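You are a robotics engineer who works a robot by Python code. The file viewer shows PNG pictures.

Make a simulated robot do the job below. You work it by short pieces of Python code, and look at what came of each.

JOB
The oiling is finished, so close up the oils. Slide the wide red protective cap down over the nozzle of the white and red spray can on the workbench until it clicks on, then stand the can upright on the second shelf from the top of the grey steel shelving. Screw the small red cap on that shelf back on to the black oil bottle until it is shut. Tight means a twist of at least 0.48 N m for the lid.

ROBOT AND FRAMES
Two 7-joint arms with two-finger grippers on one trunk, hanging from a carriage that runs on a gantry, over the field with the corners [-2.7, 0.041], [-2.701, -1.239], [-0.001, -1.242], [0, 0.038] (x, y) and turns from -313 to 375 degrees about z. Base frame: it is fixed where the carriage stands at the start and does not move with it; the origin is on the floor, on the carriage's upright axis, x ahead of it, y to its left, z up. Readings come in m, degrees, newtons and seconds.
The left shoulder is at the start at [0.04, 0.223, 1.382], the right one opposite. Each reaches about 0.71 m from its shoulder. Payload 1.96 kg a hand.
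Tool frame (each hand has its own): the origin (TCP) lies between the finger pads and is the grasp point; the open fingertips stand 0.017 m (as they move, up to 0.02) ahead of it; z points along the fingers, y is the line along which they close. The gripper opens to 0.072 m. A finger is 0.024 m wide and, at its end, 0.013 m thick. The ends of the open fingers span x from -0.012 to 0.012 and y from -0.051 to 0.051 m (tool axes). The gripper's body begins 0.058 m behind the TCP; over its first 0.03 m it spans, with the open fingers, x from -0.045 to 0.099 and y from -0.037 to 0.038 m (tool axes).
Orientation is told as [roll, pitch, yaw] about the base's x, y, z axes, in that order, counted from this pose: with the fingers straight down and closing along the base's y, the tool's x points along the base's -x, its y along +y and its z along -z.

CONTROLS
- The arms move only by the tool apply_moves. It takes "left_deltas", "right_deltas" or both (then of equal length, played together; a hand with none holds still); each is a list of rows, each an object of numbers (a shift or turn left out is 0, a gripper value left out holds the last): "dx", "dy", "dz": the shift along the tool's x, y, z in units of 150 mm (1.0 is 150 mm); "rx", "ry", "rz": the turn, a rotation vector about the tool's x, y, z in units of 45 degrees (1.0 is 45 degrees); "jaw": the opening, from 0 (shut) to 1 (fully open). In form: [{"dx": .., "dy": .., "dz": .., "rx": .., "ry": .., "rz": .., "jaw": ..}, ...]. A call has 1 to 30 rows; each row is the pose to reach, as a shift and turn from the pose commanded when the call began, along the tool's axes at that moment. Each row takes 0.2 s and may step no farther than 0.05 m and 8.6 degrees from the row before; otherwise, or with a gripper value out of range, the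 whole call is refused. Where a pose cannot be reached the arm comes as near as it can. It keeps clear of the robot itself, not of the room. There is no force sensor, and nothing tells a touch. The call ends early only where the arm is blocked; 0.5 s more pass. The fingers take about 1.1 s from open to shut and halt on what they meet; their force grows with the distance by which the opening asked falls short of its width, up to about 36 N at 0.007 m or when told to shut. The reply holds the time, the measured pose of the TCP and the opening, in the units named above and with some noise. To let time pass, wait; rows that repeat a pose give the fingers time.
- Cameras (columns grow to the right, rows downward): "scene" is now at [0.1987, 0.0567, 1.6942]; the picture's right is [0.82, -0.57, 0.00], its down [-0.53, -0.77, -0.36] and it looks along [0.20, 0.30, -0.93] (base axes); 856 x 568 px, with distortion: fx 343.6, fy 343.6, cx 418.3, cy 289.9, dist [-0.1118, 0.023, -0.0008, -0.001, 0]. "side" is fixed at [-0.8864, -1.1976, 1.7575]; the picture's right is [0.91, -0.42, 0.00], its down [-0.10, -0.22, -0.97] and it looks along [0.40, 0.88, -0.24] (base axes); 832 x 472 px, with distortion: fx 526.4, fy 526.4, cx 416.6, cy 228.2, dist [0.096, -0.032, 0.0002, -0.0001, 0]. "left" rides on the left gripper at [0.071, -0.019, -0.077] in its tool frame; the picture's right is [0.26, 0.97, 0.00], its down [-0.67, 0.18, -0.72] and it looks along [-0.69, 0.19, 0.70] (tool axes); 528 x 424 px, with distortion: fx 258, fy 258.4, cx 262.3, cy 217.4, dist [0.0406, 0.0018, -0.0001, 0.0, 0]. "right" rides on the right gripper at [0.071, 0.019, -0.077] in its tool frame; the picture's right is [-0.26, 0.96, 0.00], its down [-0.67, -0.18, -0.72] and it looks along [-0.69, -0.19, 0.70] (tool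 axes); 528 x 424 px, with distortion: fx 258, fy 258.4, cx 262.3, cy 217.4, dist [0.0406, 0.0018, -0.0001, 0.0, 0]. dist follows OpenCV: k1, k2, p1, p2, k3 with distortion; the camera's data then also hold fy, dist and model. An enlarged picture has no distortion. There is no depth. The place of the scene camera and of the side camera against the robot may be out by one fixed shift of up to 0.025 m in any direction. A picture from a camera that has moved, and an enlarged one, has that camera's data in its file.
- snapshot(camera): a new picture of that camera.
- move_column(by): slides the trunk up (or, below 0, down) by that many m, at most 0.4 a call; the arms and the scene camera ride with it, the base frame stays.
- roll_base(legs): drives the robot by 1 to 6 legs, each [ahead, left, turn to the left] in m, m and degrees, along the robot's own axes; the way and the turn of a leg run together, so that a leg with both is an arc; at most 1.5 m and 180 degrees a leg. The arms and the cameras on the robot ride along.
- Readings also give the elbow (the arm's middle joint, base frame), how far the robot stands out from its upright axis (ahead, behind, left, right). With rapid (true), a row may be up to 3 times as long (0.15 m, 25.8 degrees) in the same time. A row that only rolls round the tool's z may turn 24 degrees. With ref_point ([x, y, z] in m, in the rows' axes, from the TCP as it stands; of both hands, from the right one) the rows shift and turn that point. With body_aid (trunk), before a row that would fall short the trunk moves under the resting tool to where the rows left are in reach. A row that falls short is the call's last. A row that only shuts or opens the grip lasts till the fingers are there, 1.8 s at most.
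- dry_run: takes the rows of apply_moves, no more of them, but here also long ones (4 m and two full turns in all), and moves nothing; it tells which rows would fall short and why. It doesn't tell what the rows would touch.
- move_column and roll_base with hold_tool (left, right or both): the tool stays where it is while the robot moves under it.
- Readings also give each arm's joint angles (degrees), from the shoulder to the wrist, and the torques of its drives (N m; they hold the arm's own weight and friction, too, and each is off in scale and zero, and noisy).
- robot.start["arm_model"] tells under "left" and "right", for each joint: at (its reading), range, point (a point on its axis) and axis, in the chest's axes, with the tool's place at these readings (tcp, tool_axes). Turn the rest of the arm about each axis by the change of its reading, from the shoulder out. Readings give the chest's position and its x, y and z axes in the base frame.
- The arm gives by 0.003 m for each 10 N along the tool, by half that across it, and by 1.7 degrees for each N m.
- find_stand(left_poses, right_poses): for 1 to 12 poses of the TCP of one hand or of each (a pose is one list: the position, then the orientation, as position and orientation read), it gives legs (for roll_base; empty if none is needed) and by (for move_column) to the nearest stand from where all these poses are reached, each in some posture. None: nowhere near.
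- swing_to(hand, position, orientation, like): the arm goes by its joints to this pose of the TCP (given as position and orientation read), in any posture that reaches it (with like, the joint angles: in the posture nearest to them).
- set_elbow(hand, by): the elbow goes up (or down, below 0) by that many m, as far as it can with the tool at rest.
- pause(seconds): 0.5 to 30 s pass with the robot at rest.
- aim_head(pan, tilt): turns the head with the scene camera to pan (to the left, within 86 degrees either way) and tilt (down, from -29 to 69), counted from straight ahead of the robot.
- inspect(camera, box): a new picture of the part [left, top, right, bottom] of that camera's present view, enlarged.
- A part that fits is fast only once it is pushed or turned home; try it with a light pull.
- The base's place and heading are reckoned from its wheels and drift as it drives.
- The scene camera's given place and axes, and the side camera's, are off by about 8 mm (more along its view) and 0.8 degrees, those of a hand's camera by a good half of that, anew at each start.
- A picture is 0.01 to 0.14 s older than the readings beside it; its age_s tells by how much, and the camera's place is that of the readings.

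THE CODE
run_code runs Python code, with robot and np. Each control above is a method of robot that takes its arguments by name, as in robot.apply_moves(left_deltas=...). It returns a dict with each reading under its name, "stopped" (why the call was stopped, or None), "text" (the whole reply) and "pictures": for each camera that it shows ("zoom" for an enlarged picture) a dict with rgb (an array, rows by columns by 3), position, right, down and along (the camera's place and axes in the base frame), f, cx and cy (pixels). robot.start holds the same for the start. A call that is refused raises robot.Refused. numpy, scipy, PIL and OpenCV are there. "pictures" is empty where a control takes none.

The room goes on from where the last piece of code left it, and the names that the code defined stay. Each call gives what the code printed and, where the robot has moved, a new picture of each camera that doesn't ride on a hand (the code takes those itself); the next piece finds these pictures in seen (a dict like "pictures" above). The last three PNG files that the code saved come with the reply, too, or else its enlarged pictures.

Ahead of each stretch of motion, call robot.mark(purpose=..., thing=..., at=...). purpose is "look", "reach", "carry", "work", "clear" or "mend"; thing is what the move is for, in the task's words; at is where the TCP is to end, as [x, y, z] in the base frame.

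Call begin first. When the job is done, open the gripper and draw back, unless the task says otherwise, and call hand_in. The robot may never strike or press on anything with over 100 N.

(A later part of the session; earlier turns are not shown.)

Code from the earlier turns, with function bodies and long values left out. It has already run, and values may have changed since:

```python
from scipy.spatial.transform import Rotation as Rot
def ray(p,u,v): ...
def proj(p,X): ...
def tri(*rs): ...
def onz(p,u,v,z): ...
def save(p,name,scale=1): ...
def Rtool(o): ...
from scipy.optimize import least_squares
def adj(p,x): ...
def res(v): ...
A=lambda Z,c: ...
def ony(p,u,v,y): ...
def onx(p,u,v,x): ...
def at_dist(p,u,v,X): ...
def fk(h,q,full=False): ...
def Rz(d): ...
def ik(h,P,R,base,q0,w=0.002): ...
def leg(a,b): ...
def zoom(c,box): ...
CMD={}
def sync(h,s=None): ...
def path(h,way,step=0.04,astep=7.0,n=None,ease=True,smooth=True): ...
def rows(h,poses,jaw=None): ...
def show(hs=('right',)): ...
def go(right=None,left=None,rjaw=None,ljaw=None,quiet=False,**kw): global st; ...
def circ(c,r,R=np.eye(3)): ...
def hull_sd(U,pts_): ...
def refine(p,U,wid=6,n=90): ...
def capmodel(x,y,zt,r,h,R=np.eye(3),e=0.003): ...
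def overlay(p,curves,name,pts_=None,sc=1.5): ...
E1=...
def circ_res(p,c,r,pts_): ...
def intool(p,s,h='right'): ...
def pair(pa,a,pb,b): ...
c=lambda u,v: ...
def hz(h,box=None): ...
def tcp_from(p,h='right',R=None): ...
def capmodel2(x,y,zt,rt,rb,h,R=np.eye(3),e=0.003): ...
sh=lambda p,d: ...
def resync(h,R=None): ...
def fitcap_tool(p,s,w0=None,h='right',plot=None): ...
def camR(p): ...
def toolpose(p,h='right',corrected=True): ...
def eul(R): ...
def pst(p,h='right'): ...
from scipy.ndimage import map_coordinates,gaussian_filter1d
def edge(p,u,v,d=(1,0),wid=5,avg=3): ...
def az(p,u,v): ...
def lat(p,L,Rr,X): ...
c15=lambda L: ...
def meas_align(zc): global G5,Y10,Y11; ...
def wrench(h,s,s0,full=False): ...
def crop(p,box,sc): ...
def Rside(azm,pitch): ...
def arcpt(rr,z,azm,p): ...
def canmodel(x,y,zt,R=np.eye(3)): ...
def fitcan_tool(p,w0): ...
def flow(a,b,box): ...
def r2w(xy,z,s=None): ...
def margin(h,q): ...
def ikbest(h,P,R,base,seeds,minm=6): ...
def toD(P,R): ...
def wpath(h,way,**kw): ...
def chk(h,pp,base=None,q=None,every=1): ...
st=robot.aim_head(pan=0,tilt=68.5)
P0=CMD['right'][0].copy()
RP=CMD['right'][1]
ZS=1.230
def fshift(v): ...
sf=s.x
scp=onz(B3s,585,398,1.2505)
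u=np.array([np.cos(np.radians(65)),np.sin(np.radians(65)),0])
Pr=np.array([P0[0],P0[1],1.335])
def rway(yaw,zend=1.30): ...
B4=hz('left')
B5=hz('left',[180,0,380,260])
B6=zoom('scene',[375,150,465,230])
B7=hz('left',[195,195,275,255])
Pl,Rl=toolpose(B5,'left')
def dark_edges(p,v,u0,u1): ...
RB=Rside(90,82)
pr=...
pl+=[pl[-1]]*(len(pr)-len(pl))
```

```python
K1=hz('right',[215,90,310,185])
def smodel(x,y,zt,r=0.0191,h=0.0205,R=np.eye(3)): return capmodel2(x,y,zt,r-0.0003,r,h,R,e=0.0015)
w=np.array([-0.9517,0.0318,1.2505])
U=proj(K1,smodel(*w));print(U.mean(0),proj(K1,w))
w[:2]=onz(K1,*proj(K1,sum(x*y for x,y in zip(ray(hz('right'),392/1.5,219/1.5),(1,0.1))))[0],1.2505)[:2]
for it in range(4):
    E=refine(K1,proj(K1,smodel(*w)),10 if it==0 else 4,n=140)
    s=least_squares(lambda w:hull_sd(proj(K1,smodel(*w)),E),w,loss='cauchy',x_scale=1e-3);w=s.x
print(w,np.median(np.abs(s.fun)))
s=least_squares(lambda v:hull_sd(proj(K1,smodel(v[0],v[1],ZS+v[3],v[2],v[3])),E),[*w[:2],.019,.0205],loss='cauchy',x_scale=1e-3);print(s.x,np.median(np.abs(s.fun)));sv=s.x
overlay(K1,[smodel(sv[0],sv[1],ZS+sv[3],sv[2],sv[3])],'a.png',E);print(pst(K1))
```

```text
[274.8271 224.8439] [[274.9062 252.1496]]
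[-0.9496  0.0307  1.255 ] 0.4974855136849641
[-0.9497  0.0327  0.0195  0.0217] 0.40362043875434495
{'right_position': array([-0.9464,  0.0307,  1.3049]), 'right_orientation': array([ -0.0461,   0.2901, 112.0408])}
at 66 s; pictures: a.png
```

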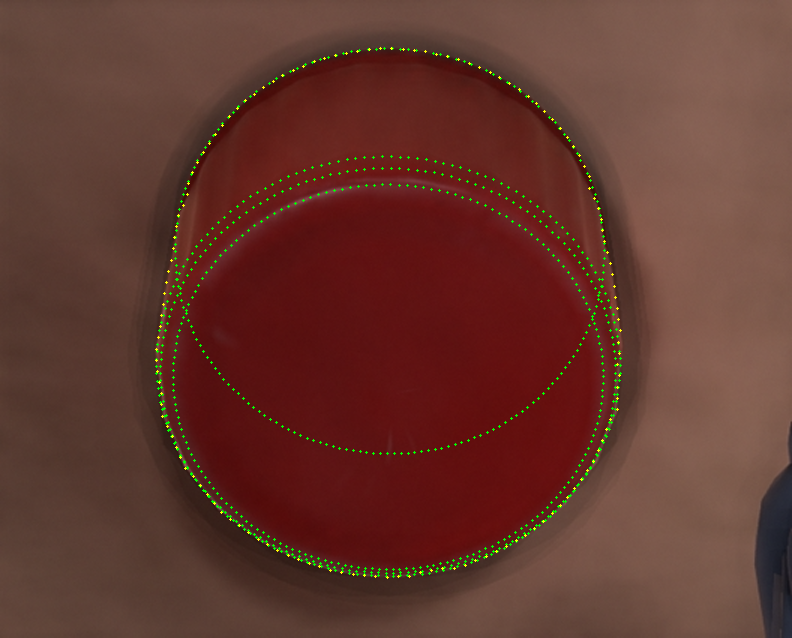

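```python
Pn,Rn=toolpose(K1);RV=Rside(112,0)
CMD['right']=(Pn,Rtool([-0.07,0.33,112]))
tg=np.array([-0.9497,0.032,1.257])+RV@[0,0.0008,0]
pr=path('right',[(np.r_[tg[:2],1.285],RV),(tg,RV)],n=5)
stL0=st
go(right=pr,left=[CMD['left']]*5,ljaw=0.0)
K2=hz('right',[195,130,320,255])
w=sv.copy()
def f2(v): return np.r_[hull_sd(proj(K1,smodel(v[0],v[1],v[2],v[3],v[4])),E1),hull_sd(proj(K2,smodel(v[0],v[1],v[2],v[3],v[4])),E2)]
v=np.array([-0.9497,0.032,1.253,0.0193,0.0212]);E1=E
for it in range(4):
    E2=refine(K2,proj(K2,smodel(*v)),12 if it==0 else 4,n=140)
    s=least_squares(f2,v,loss='cauchy',x_scale=1e-3);v=s.x
print(v,np.median(np.abs(s.fun)));Pn,Rn=toolpose(K2);print('cap in tool',Rn.T@(v[:3]-Pn),Pn,eul(Rn));sv=v
overlay(K2,[smodel(*v)],'a.png',E2);B8=hz('left');save(B8,'b.png',1.5);save(zoom('scene',[380,80,490,230]),'c.png')
```

```text
t 67.6 stopped None chest [-0.829, -0.3366, 1.4816]
right [-0.951, 0.0321, 1.2572] [-0.1, -0.3, 111.9] gap 0.0576 q [131.5, -14.7, 30.4, 94.6, 16.9, -35.3, 20.9] tq [10.58, 2.77, 1.32, -4.01, -0.08, 0.06, -0.01] elbow [-0.7855, -0.0588, 1.6299] cmd [-0.9504  0.0317  1.257 ]
left [-1.0491, 0.2882, 1.3349] [1.7, -82.0, 88.5] gap 0.0564 q [98.2, -15.1, 19.5, 44.9, -1.7, 27.7, -18.5] tq [10.58, 1.53, 1.18, -4.63, -0.78, 0.92, -0.03] elbow [-1.0733, -0.1211, 1.4909] cmd [-1.049  0.288  1.333]
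[-0.9503  0.036   1.2463  0.0204  0.0229] 1.0627251327889837
cap in tool [-0.0043 -0.002   0.0106] [-0.9506  0.0312  1.2568] [ -0.0733  -0.2491 112.0214]
at 68 s; pictures: scene, side, a.png, b.png, c.png
```

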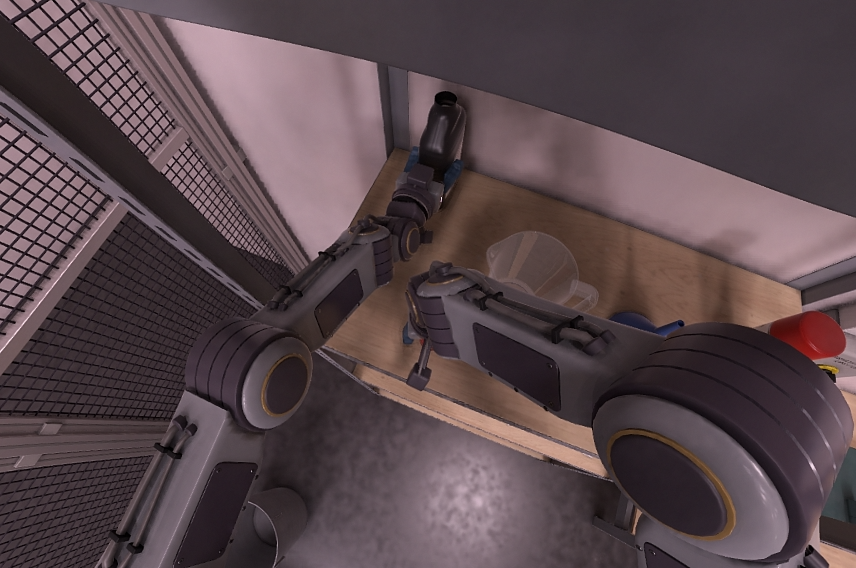

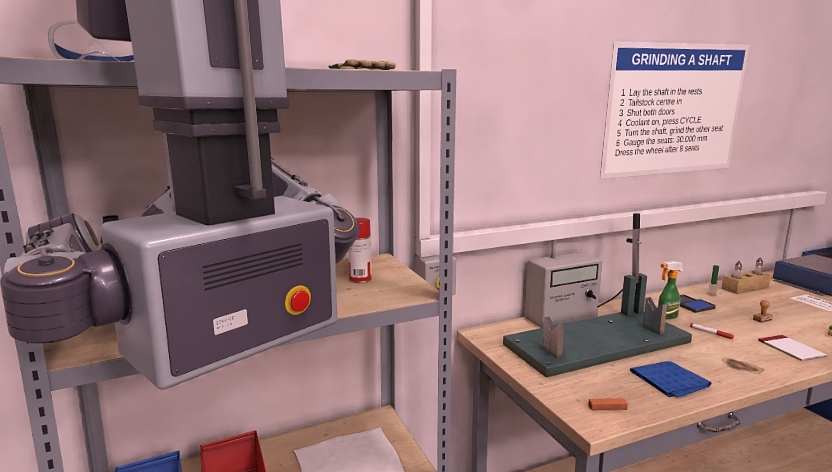

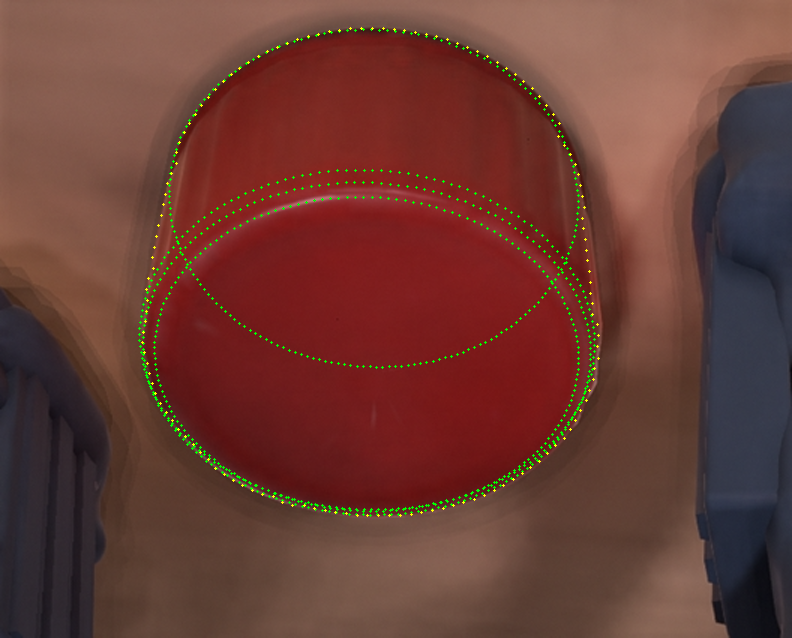

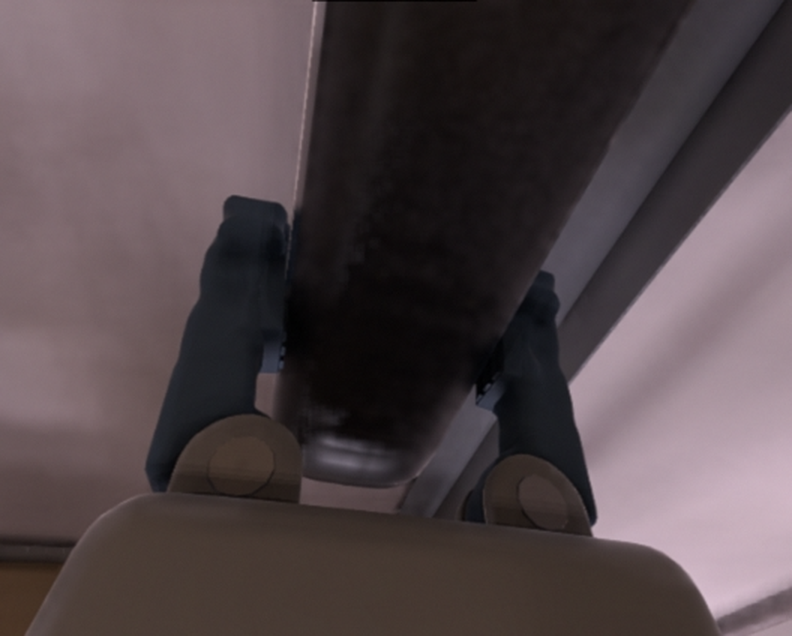

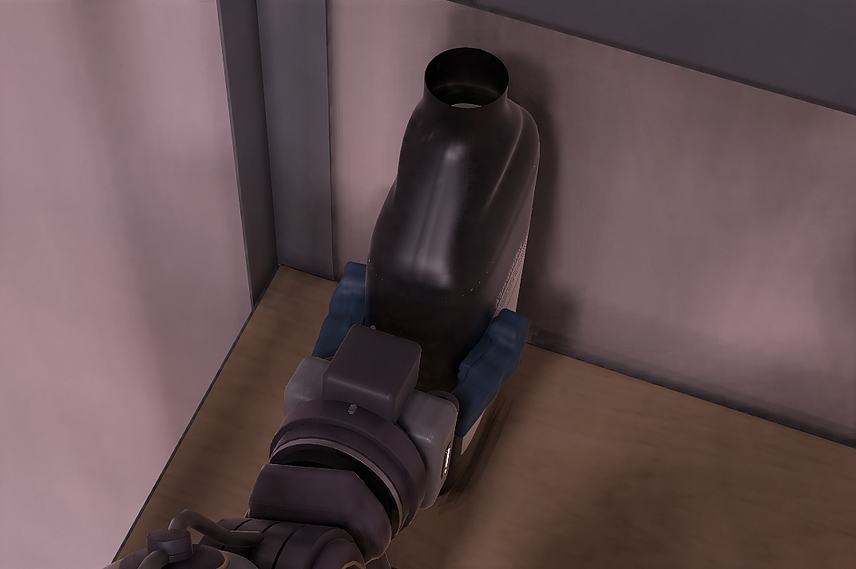

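```python
CMD['right']=(np.array([-0.9508,0.0316,1.257]),RV)
p=np.array([-0.9506,0.0316,1.2525])
go(right=[(p+[0,0,0.002],RV),(p,RV),(p,RV)],rjaw=[0.72,0.66,0.0]);stG=st
K3=hz('right',[170,125,345,265])
def fits_tool(p,w0=None,r=0.0193,h=0.0215,plot=None,tilt=False):
    T=intool(p,pst(p));w=np.array(w0 if w0 is not None else [0,0,0.001,0,0.])
    mod=lambda w:smodel(w[0],w[1],w[2],r,h,(Rot.from_rotvec([w[3],w[4],0]).as_matrix() if tilt else np.eye(3))@np.diag([1,-1,-1.]))
    for it in range(4):
        E=refine(T,proj(T,mod(w)),10 if it==0 else 4,n=160)
        s_=least_squares(lambda w:np.r_[hull_sd(proj(T,mod(w)),E),w[3:]*5],w,loss='cauchy',x_scale=[1e-3]*3+[.02]*2);w=s_.x
    if plot: overlay(T,[mod(w)],plot,E)
    return w,np.median(np.abs(s_.fun))
ws,e=fits_tool(K3,plot='a.png');print(ws,e)
```

```text
t 69.3 stopped None chest [-0.829, -0.3366, 1.4816]
right [-0.9513, 0.0316, 1.2506] [-0.1, -0.3, 112.0] gap 0.0387 q [130.7, -15.0, 30.1, 94.3, 16.8, -34.7, 20.9] tq [10.94, 3.27, 1.71, -3.65, -0.04, -0.04, 0.02] elbow [-0.7892, -0.0579, 1.6243] cmd [-0.9506  0.0316  1.2525]
[ 0.0004 -0.0009 -0.      0.      0.    ] 0.3037744570288794
at 69 s; pictures: scene, side, a.png
```

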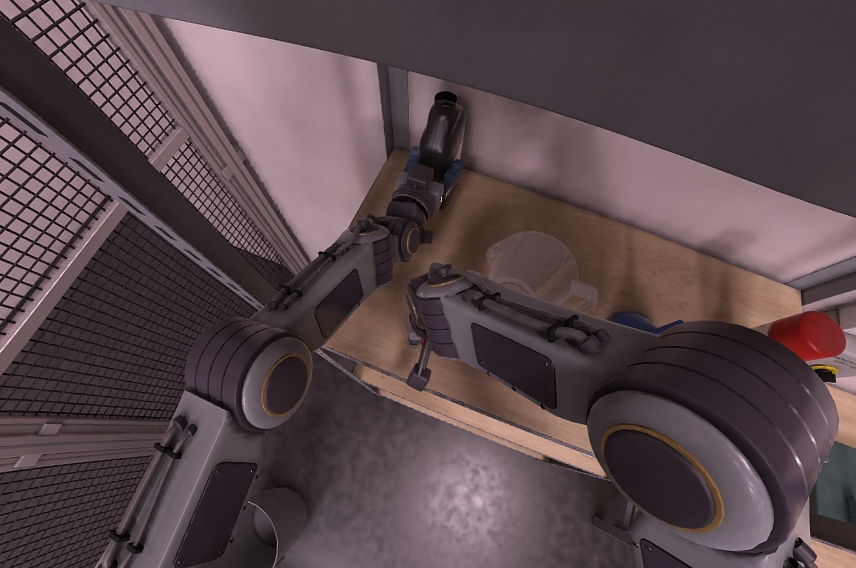

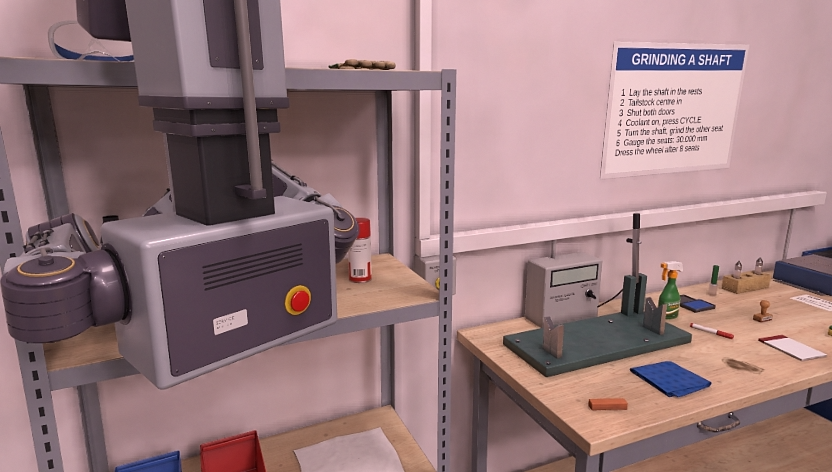

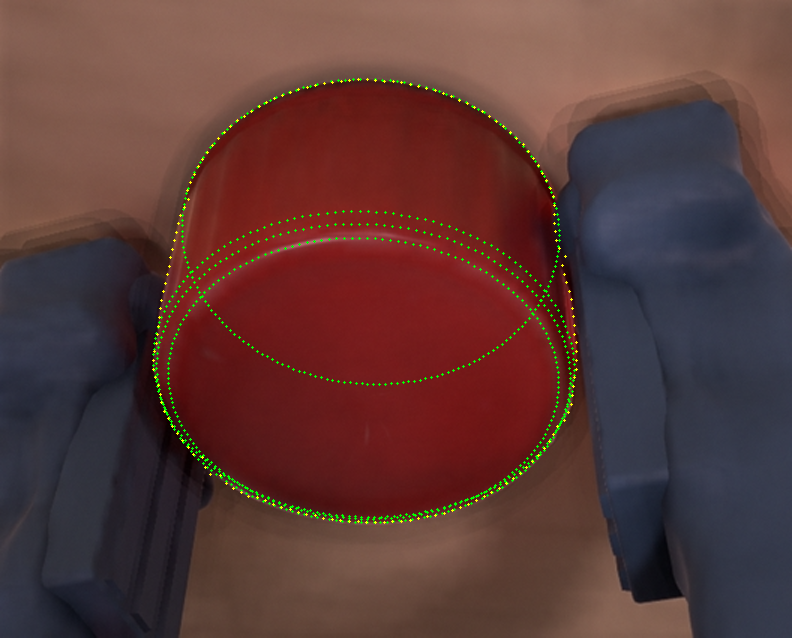

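```python
robot.mark(purpose='carry',thing='small red cap to the black oil bottle',at=[-0.972,0.04,1.475])
LB0=hz('left',[150,0,480,340]);stL1=st;bot0=zoom('scene',[380,80,490,230]);PL0=CMD['left'][0].copy()
pr=[(np.array(p),Rside(y,0)) for p,y in [((-0.9506,0.0316,1.262),112),((-0.948,0.029,1.29),114),((-0.942,0.024,1.325),120),((-0.932,0.02,1.36),128),((-0.92,0.017,1.395),136),((-0.908,0.015,1.425),144),((-0.898,0.015,1.447),152),((-0.892,0.015,1.46),160),((-0.89,0.015,1.465),168)]]
pl=[(PL0+[0,0,dz],RB) for dz in (0,0,0,0,0,0.001,0.003,0.005,0.006)]
print(robot.dry_run(left_deltas=rows('left',pl),right_deltas=rows('right',pr))['text'])
go(right=pr,left=pl);print(wrench('left',st,stL1,True))
LB1=hz('left',[150,0,480,340]);save(np.hstack([LB0['rgb'],LB1['rgb']]),'a.png');bot1=zoom('scene',[380,80,490,230]);save(np.hstack([bot0['rgb'][:,250:620],bot1['rgb'][:,250:620]]),'b.png',1.3);save(hz('right'),'c.png',1.5)
```

```text
every row is in reach
t 71.8 stopped None chest [-0.8289, -0.3371, 1.4816]
right [-0.8878, 0.0138, 1.464] [-0.3, -0.2, 168.0] gap 0.0387 q [169.0, -4.8, 25.6, 104.0, 1.5, -63.7, -31.4] tq [7.02, 2.85, 0.11, -5.2, -0.09, 0.04, -0.02] elbow [-0.6969, -0.1626, 1.7299] cmd [-0.89   0.015  1.465]
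left [-1.0481, 0.2889, 1.338] [1.3, -81.4, 88.8] gap 0.0564 q [99.2, -15.0, 19.8, 45.4, -1.3, 26.9, -18.3] tq [14.24, 1.66, 2.35, -7.61, -1.66, 2.37, -0.08] elbow [-1.0738, -0.1209, 1.4945] cmd [-1.049  0.288  1.339]
(array([0.3324, 4.8847, 2.2204]), array([ 1.4943,  0.0461, -0.2985]))
at 72 s; pictures: scene, side, a.png, b.png, c.png
```

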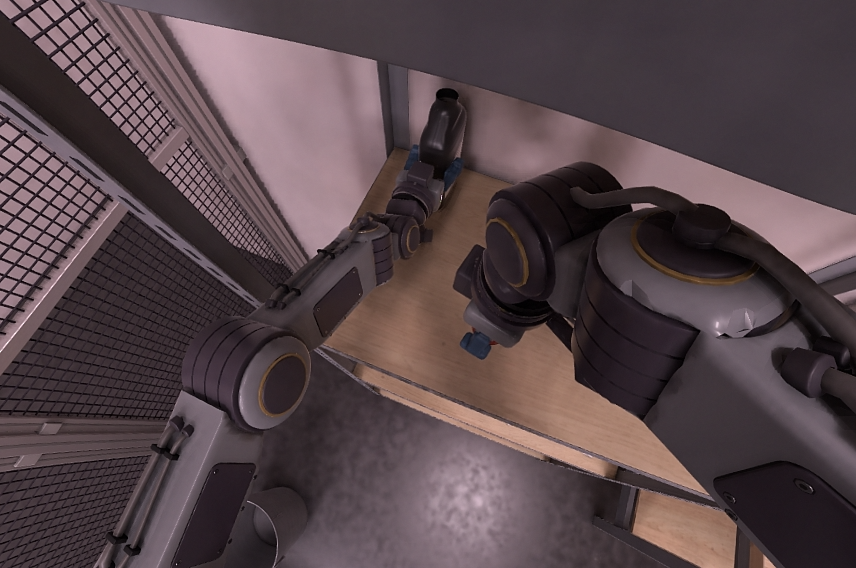

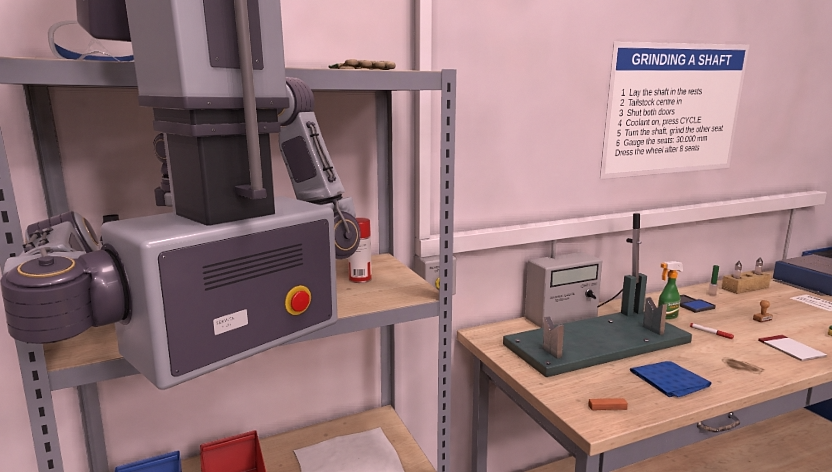

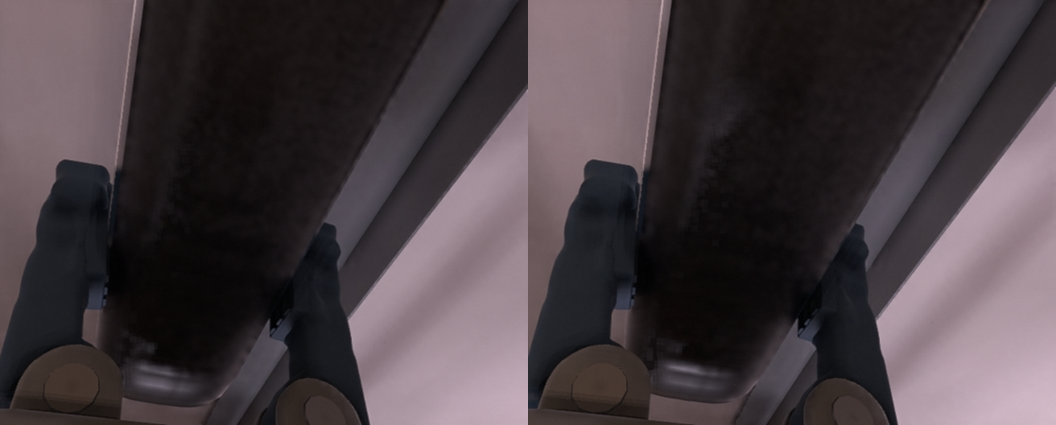

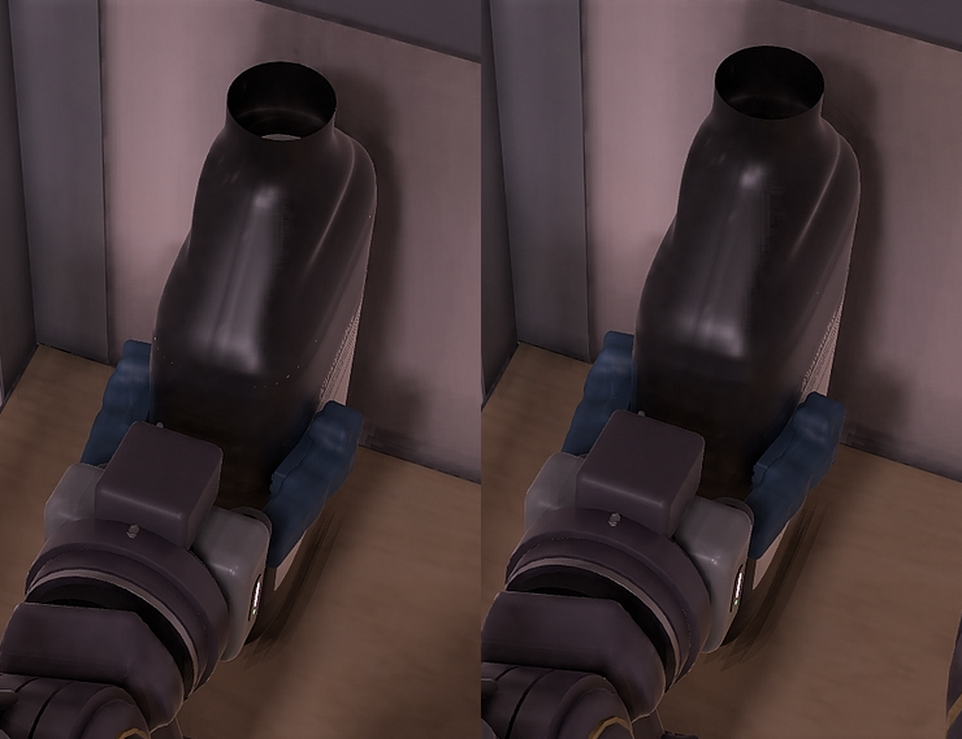

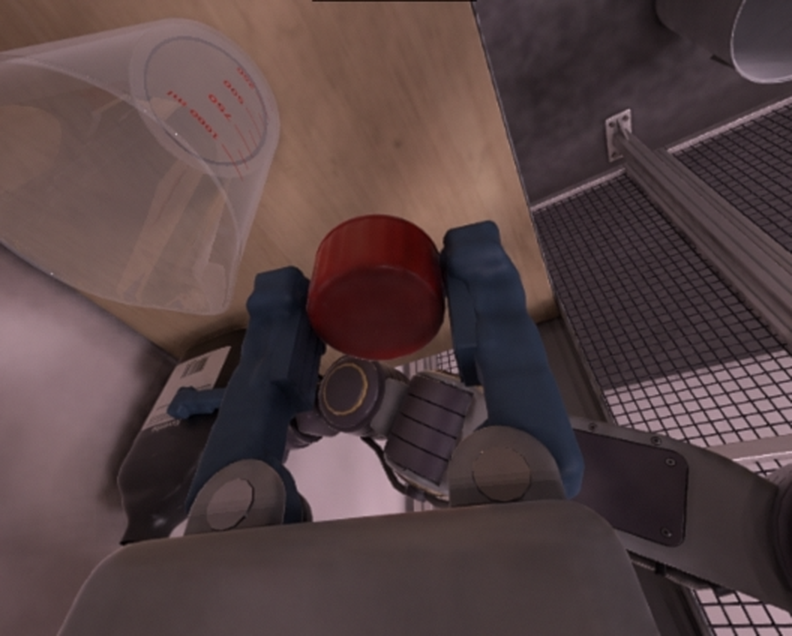

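```python
MEET=np.array([-0.974,0.006,1.341])
pl=path('left',[(PL0+[0.002,-0.02,0.008],RB),((-1.02,0.15,1.341),RB),(MEET,RB)],step=0.019)
print(len(pl));q=chk('left',pl,every=3)
n=len(pl);yaws=np.linspace(168,268,14)[1:]
pr=[(CMD['right'][0],Rside(y,0)) for y in yaws];pr=[CMD['right']]*(n-len(pr))+pr
print(robot.dry_run(left_deltas=rows('left',pl),right_deltas=rows('right',pr))['text'])
for yaw in (268,285):
    ex=[(np.array([-0.974,0.039,1.475]),Rside(yaw,0)),(np.array([-0.974,0.039,1.445]),Rside(yaw,0))]
    print(yaw,robot.dry_run(left_deltas=rows('left',pl+[pl[-1]]*2),right_deltas=rows('right',pr+ex))['text'])
chk('right',pr[-13:]+ex,every=13)
```

```text
17
0 [-1.0476  0.2764  1.34  ] [103. -14.  20.  53.  -2.  31. -18.] 0.0 0.0 elbow [-1.08 -0.13  1.51] step 0.012
3 [-1.0369  0.2237  1.341 ] [113. -11.  23.  77.  -1.  45. -18.] 0.0 0.0 elbow [-1.09 -0.14  1.56] step 0.019
6 [-1.0243  0.1689  1.341 ] [120.  -8.  26.  96.   2.  56. -17.] 0.0 0.0 elbow [-1.09 -0.15  1.59] step 0.019
9 [-1.0088  0.1149  1.341 ] [123.  -4.  32. 110.   8.  67. -17.] 0.0 0.0 elbow [-1.11 -0.16  1.6 ] step 0.019
12 [-0.9917  0.0614  1.341 ] [118.   4.  43. 123.  17.  78. -22.] 0.0 0.0 elbow [-1.14 -0.16  1.59] step 0.019
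15 [-0.9766  0.014   1.341 ] [110.  12.  51. 133.  17.  89. -34.] 0.0 0.0 elbow [-1.17 -0.16  1.55] step 0.013
16 [-0.974  0.006  1.341] [108.  12.  52. 134.  17.  91. -36.] 0.0 0.0 elbow [-1.18 -0.16  1.55] step 0.008
every row is in reach
268 every row is in reach
285 every row is in reach
0 [-0.89   0.015  1.465] [169.  -6.  24. 103.  -1. -65. -38.] 0.0 0.0 elbow [-0.7  -0.16  1.73] step 0.0
13 [-0.974  0.039  1.475] [ 155.  -16.   22.   76.  -14.  -74. -133.] 0.0 0.0 elbow [-0.76 -0.13  1.69] step 0.088
14 [-0.974  0.039  1.445] [ 154.  -17.   21.   80.  -14.  -68. -133.] 0.0 0.0 elbow [-0.77 -0.13  1.69] step 0.03
at 72 s; pictures: scene, side
```

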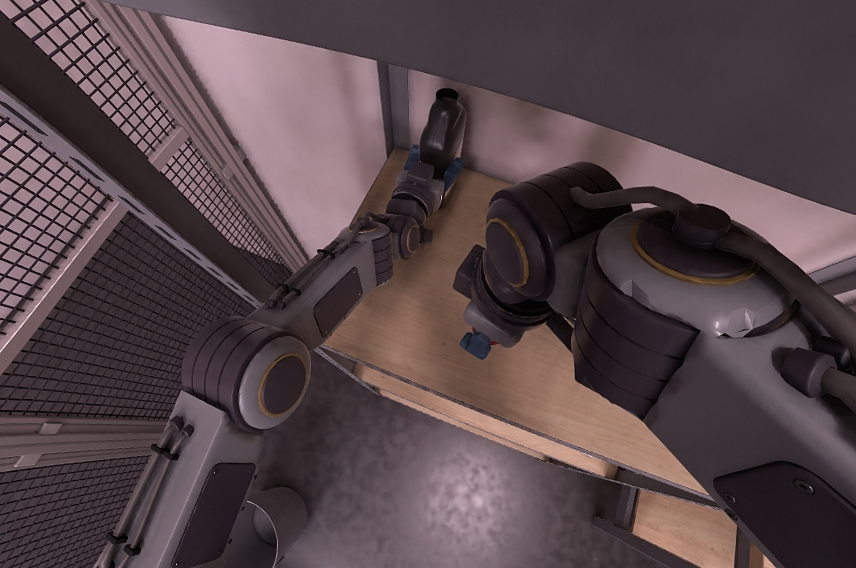

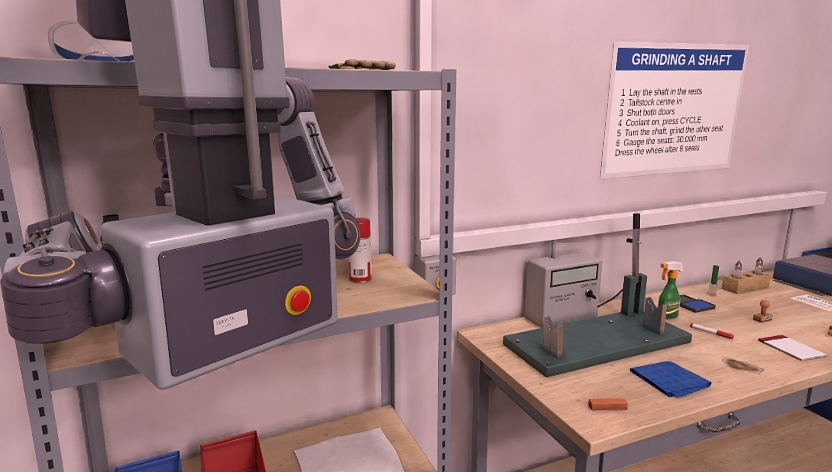

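```python
robot.mark(purpose='carry',thing='black oil bottle to the front of the shelf',at=[-0.974,0.006,1.333])
yaws=np.linspace(168,290,len(pl)+1)[1:];PW=CMD['right'][0].copy()
pr=[(PW,Rside(y,0)) for y in yaws]
go(left=pl[:5],right=pr[:5])
LB2=hz('left',[150,0,480,340]);bot2=zoom('scene',[360,100,470,260])
ok=st['stopped'] is None and abs(st['left_finger_gap']-0.0564)<0.0008
print('ok',ok,flow(LB1,LB2,(90,0,260,410)))
save(np.hstack([LB1['rgb'],LB2['rgb']]),'a.png');save(bot2,'b.png');save(hz('right'),'c.png',1.5)
```

```text
t 73.5 stopped None chest [-0.8297, -0.3356, 1.4824]
right [-0.8879, 0.0137, 1.4638] [-0.3, -0.3, -156.0] gap 0.0387 q [169.7, -6.4, 22.8, 104.2, -4.4, -63.3, -64.4] tq [7.38, 2.82, -0.56, -5.54, -0.11, -0.12, -0.02] elbow [-0.7008, -0.1645, 1.7301] cmd [-0.89   0.015  1.465]
left [-1.0344, 0.206, 1.3406] [1.5, -81.6, 88.7] gap 0.0564 q [116.3, -10.2, 23.9, 84.3, 0.8, 48.5, -16.7] tq [12.55, 4.91, 2.82, -5.83, -1.22, 2.15, -0.06] elbow [-1.0871, -0.1391, 1.5726] cmd [-1.0327  0.2055  1.341 ]
ok True ((-0.17175840401318965, -0.1730092905870606), 0.5356570231080546)
at 73 s; pictures: scene, side, a.png, b.png, c.png
```

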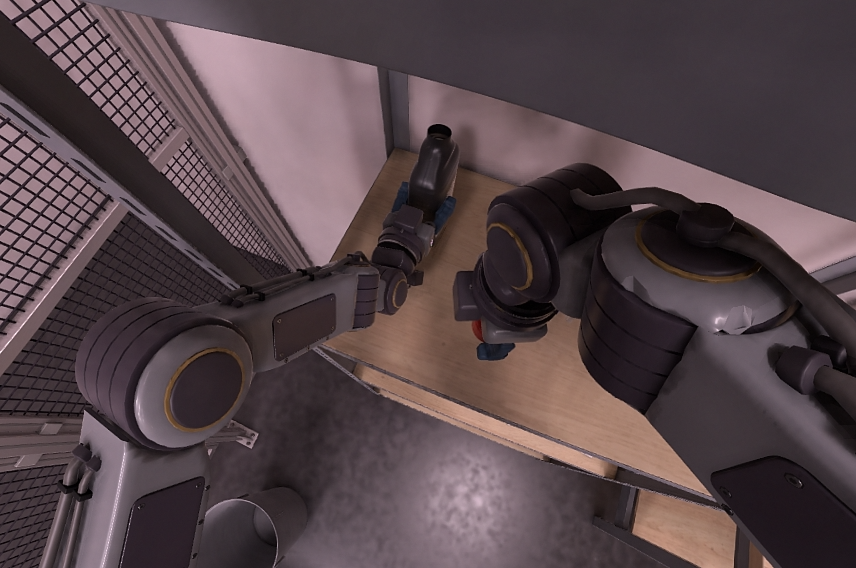

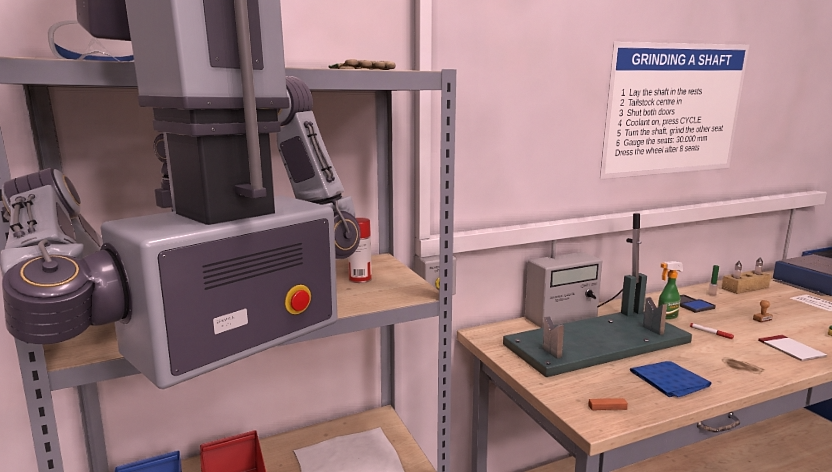

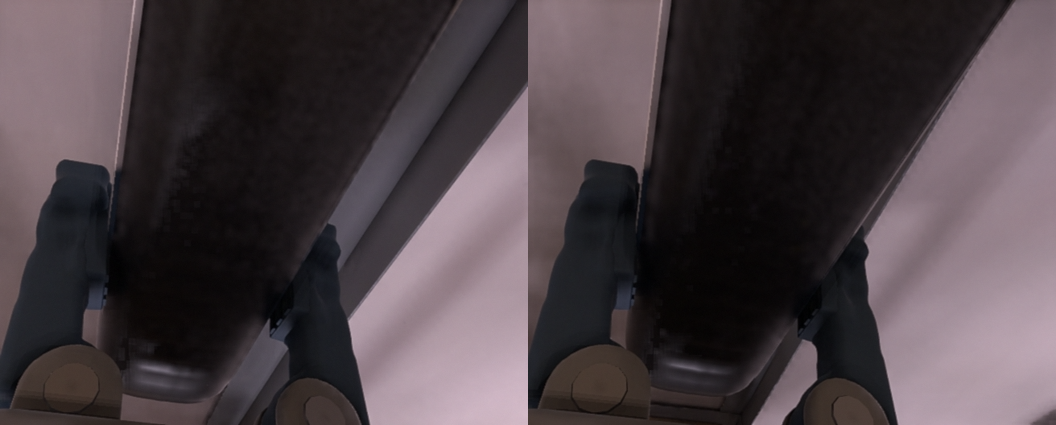

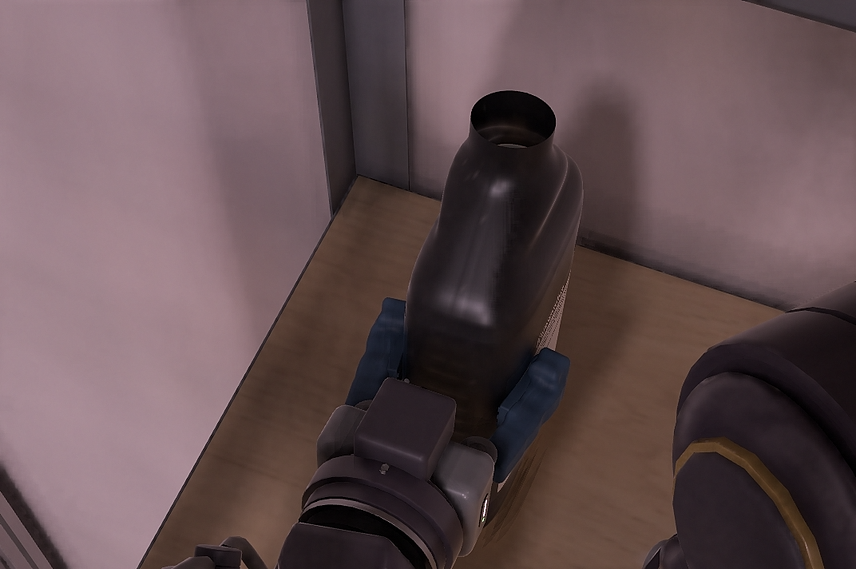

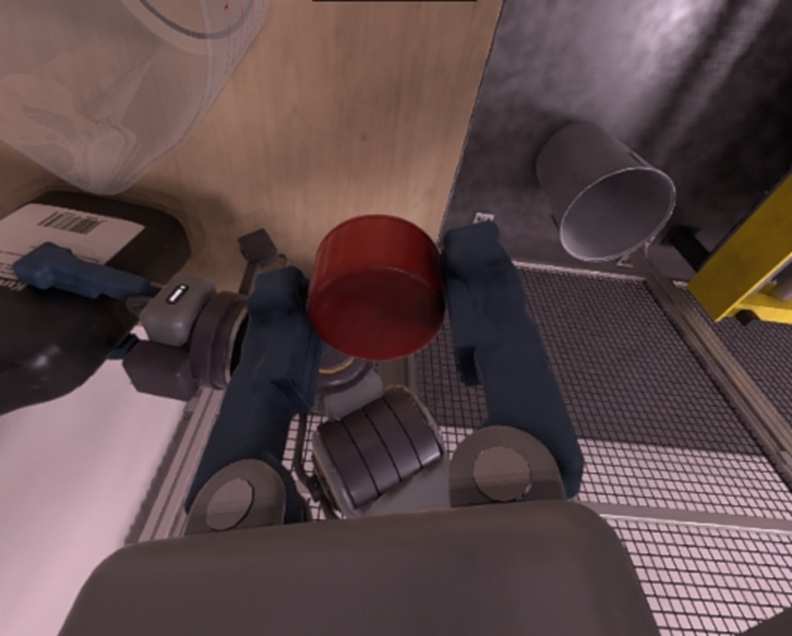

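```python
pl2=pl[5:-1]+[(MEET+[0,0,-0.003],RB),(MEET+[0,0,-0.007],RB),(MEET+[0,0,-0.009],RB)]
pr2=pr[5:];pr2+=[pr2[-1]]*(len(pl2)-len(pr2))
go(left=pl2,right=pr2);print([l for l in st['text'].split('\n') if 'allow' in l])
LB3=hz('left',[150,0,480,340]);bot3=zoom('scene',[350,200,520,400])
save(np.hstack([LB0['rgb'],LB3['rgb']]),'a.png');save(bot3,'b.png');N1=hz('right');save(N1,'c.png',1.5)
```

```text
t 76.7 stopped None chest [-0.8293, -0.3361, 1.4834]
right [-0.8892, 0.0147, 1.4628] [-0.3, 0.6, -70.0] gap 0.0387 q [170.0, -7.3, 21.8, 104.3, -6.7, -62.9, -149.3] tq [7.68, 3.65, -0.39, -5.51, -0.02, 0.02, 0.04] elbow [-0.7059, -0.1667, 1.7317] cmd [-0.89   0.015  1.465]
left [-0.9739, 0.0056, 1.3343] [0.2, -82.8, 90.0] gap 0.0564 q [106.0, 10.9, 52.4, 133.0, 23.6, 93.3, -29.8] tq [5.76, 2.09, 3.62, -0.29, -0.67, 0.16, -0.01] elbow [-1.1724, -0.1562, 1.5391] cmd [-0.974  0.006  1.332]
["left joints allow a turn about the tool's z of: [150.0, -230.0]", "right joints allow a turn about the tool's z of: [360.0, -20.0]"]
at 77 s; pictures: scene, side, a.png, b.png, c.png
```

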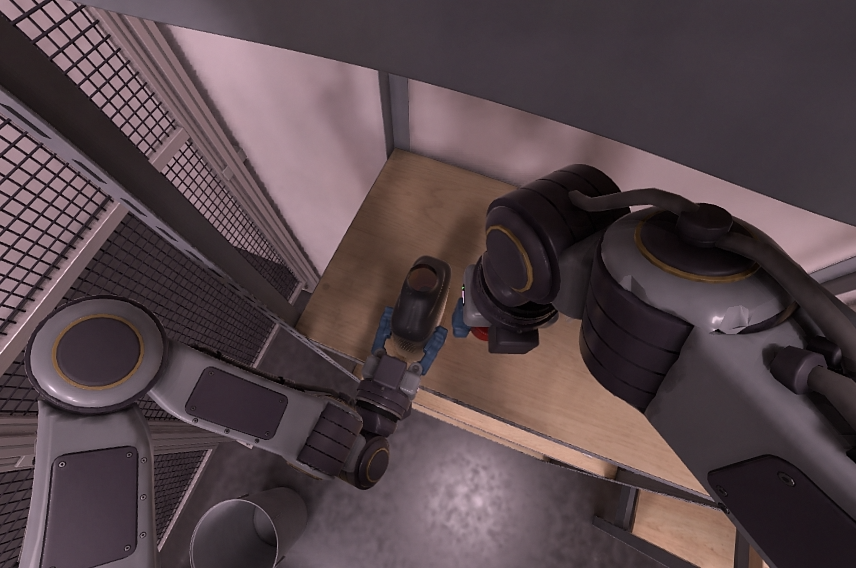

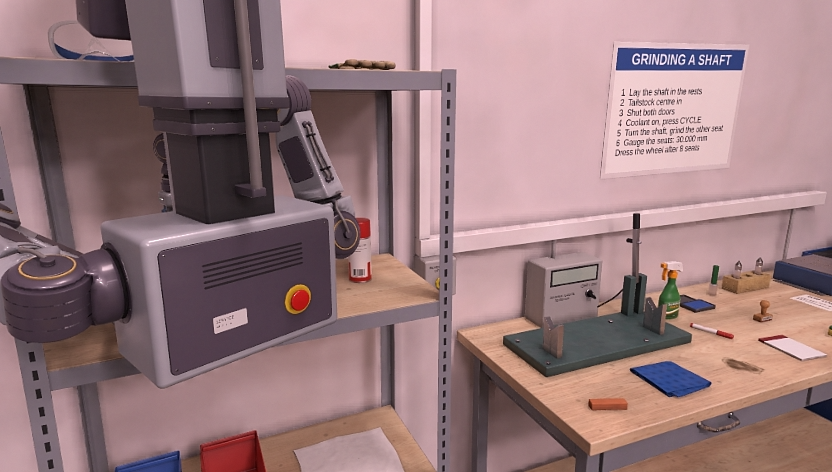

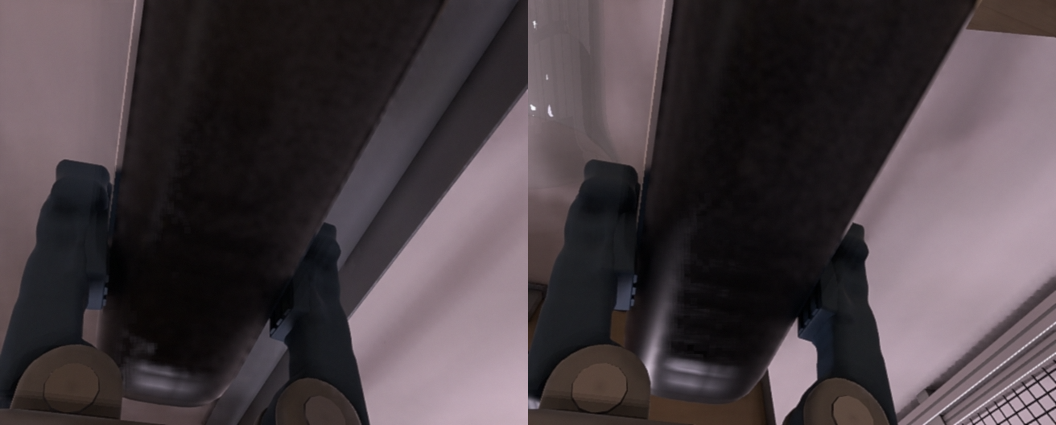

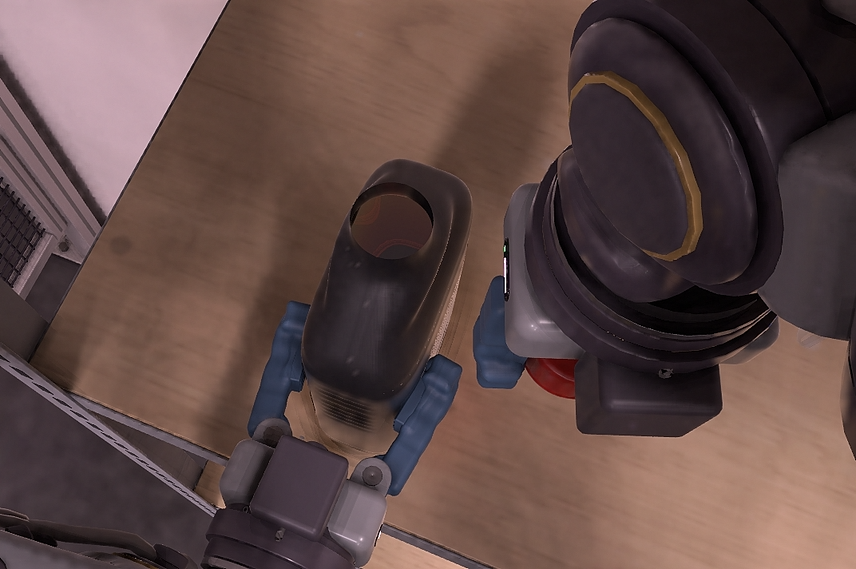

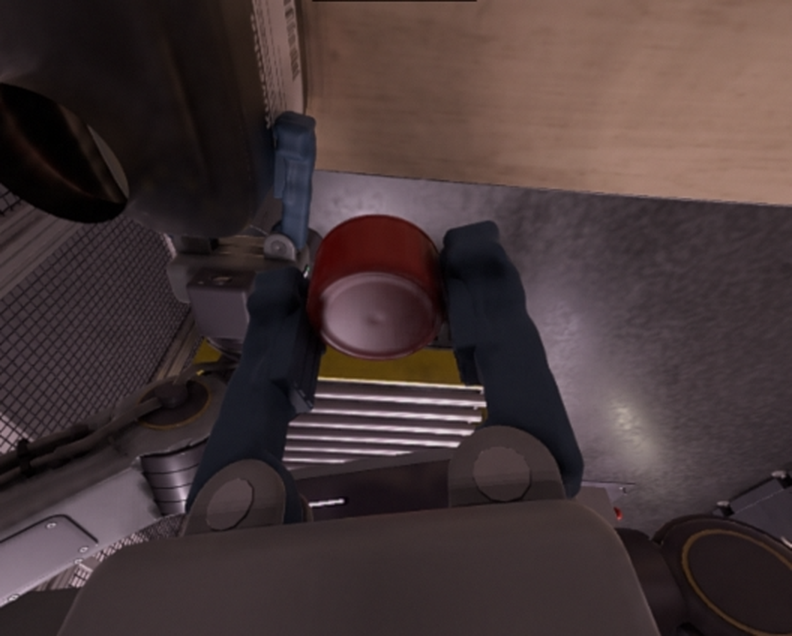

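```python
N2=hz('right',[0,40,110,165]);N3=zoom('scene',[398,252,452,302])
def bright(p,g=2.2): return np.clip(255*(p['rgb']/255.)**(1/g)*1.25-40,0,255).astype(np.uint8)
save(bright(N2),'a.png',1.5);save(bright(N3),'b.png')
Pl_,Rl_=toolpose(LB3,'left');nrel=RB.T@(np.array([-1.049,0.3208,1.4439])-[-1.0491,0.2882,1.3349]);npred=np.array(st['left_position'])+Rtool(st['left_orientation'])@nrel
print('pred',npred,onz(sh(bot3,sf),392,221,1.444),onz(N1,55/1.5,152/1.5,1.444))
```

```text
pred [-0.9739  0.0367  1.4437] [-0.974  0.042  1.444] [-0.9694  0.043   1.444 ]
at 77 s; pictures: a.png, b.png
```

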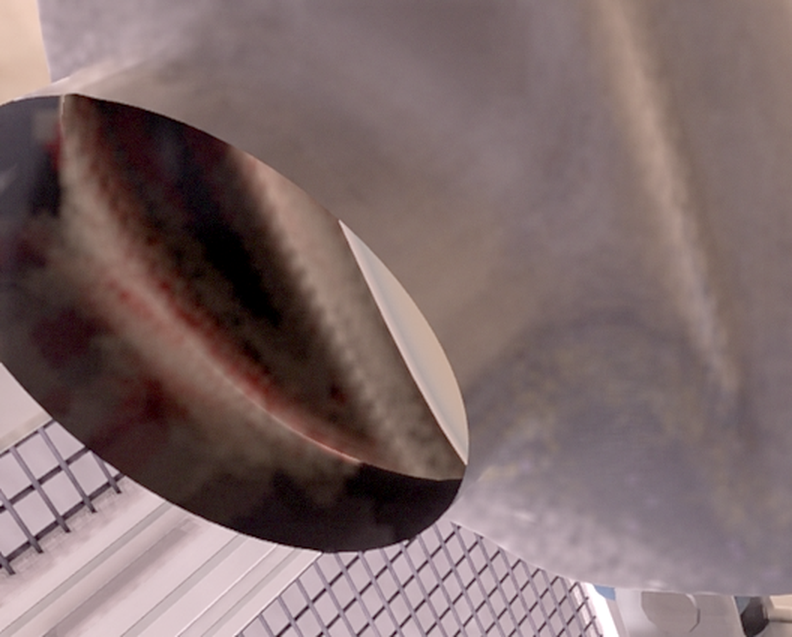

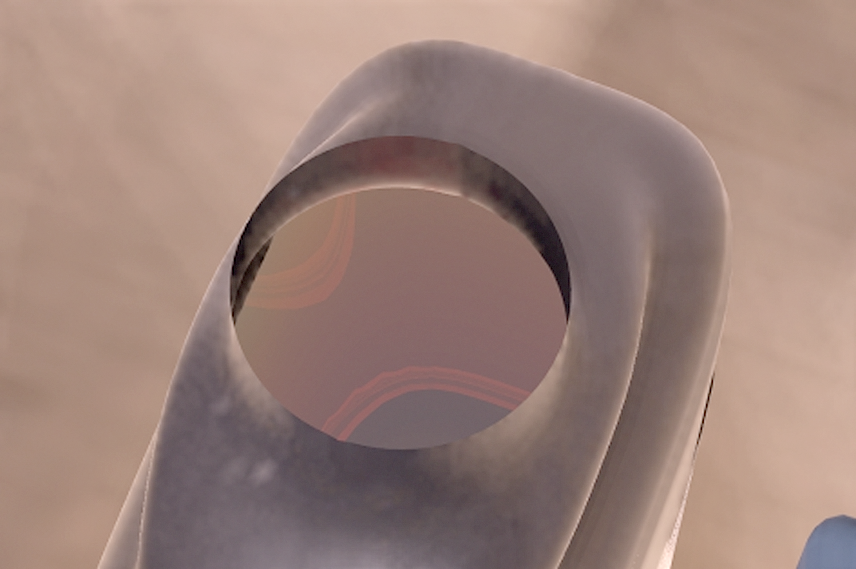

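```python
nk2=c15([(0,104),(75,94),(170,117),(260,160),(341,221),(420,310),(459,390),(467,465),(455,502),(410,538),(340,551),(245,533),(120,472),(50,417),(0,362)])
nk3=[(231,285),(250,218),(310,159),(400,136),(490,158),(548,215),(571,295),(553,365),(500,418),(402,449),(330,436),(262,381)]
N3s=sh(N3,sf)
for r_ in (0.0160,0.0165,0.0170):
    s=least_squares(lambda v:circ_res(N2,v,r_,nk2),[-.972,.042,1.444],x_scale=1e-3);s3=least_squares(lambda v:circ_res(N3s,v,r_,nk3),[-.972,.042,1.444],x_scale=1e-3)
    print(r_,s.x,np.std(s.fun).round(2),s3.x,np.std(s3.fun).round(2))
s=least_squares(lambda v:circ_res(N2,v[:3]*1,0.0165,nk2) if False else hull_sd(proj(N2,circ(v[:3],0.0165,Rot.from_rotvec([v[3],v[4],0]).as_matrix())),nk2),[-.972,.042,1.444,0,0],x_scale=[1e-3]*3+[.02]*2);print(s.x[:3],np.degrees(s.x[3:]),np.std(s.fun))
s=least_squares(lambda v:hull_sd(proj(N3s,circ(v[:3],0.0165,Rot.from_rotvec([v[3],v[4],0]).as_matrix())),nk3),[-.972,.042,1.444,0,0],x_scale=[1e-3]*3+[.02]*2);print(s.x[:3],np.degrees(s.x[3:]),np.std(s.fun))
print(pst(N2))
p,R,J,Ax=fk('right',st['right_joint angles'],True);B=np.array(st['chest axes']).T;print((B@J.T).T+st['chest position'],(B@Ax.T).T)
SSs=sh(robot.snapshot(camera='scene')['pictures']['scene'],sf);print('beam edge',[ony(SSs,u_,v_,-0.04) for u_,v_ in((300,48),(500,103),(750,190))],'cable top',[onz(SSs,703,218,z_) for z_ in(1.69,1.70,1.71,1.72)])
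W3=zoom('side',[130,60,340,240]);save(W3,'a.png')
```

```text
0.016 [-0.9699  0.0414  1.4463] 0.56 [-0.9721  0.0362  1.4589] 0.88
0.0165 [-0.9724  0.0399  1.4434] 0.56 [-0.9737  0.0405  1.4484] 0.88
0.017 [-0.9748  0.0384  1.4404] 0.56 [-0.9753  0.0448  1.438 ] 0.88
[-0.9723  0.04    1.4435] [0.4867 0.107 ] 0.4459510391423782
[-0.9738  0.0409  1.4475] [0.7632 0.0766] 0.8081234710172609
{'right_position': array([-0.8896,  0.0148,  1.4642]), 'right_orientation': array([ -0.2679,   0.3832, -69.9078])}
[[-0.6979 -0.2399  1.4834]
 [-0.6378 -0.2157  1.4834]
 [-0.652  -0.2069  1.5598]
 [-0.7042 -0.1669  1.7322]
 [-0.8391 -0.0259  1.6668]
 [-0.8872  0.0134  1.6358]
 [-0.8877  0.0138  1.5808]] [[ 0.9273  0.3743 -0.0001]
 [-0.3686  0.9132 -0.1738]
 [-0.1822  0.1123  0.9768]
 [-0.7094 -0.7029 -0.0516]
 [ 0.3448 -0.2823 -0.8952]
 [ 0.6329  0.7742 -0.0004]
 [-0.0088  0.0068 -0.9999]]
beam edge [array([-0.9748, -0.04  ,  1.7467]), array([-0.9283, -0.04  ,  1.7457]), array([-0.8761, -0.04  ,  1.7453])] cable top [array([-0.8452,  0.0059,  1.69  ]), array([-0.8525, -0.0044,  1.7   ]), array([-0.8598, -0.0148,  1.71  ]), array([-0.8671, -0.0251,  1.72  ])]
at 77 s; pictures: a.png
```

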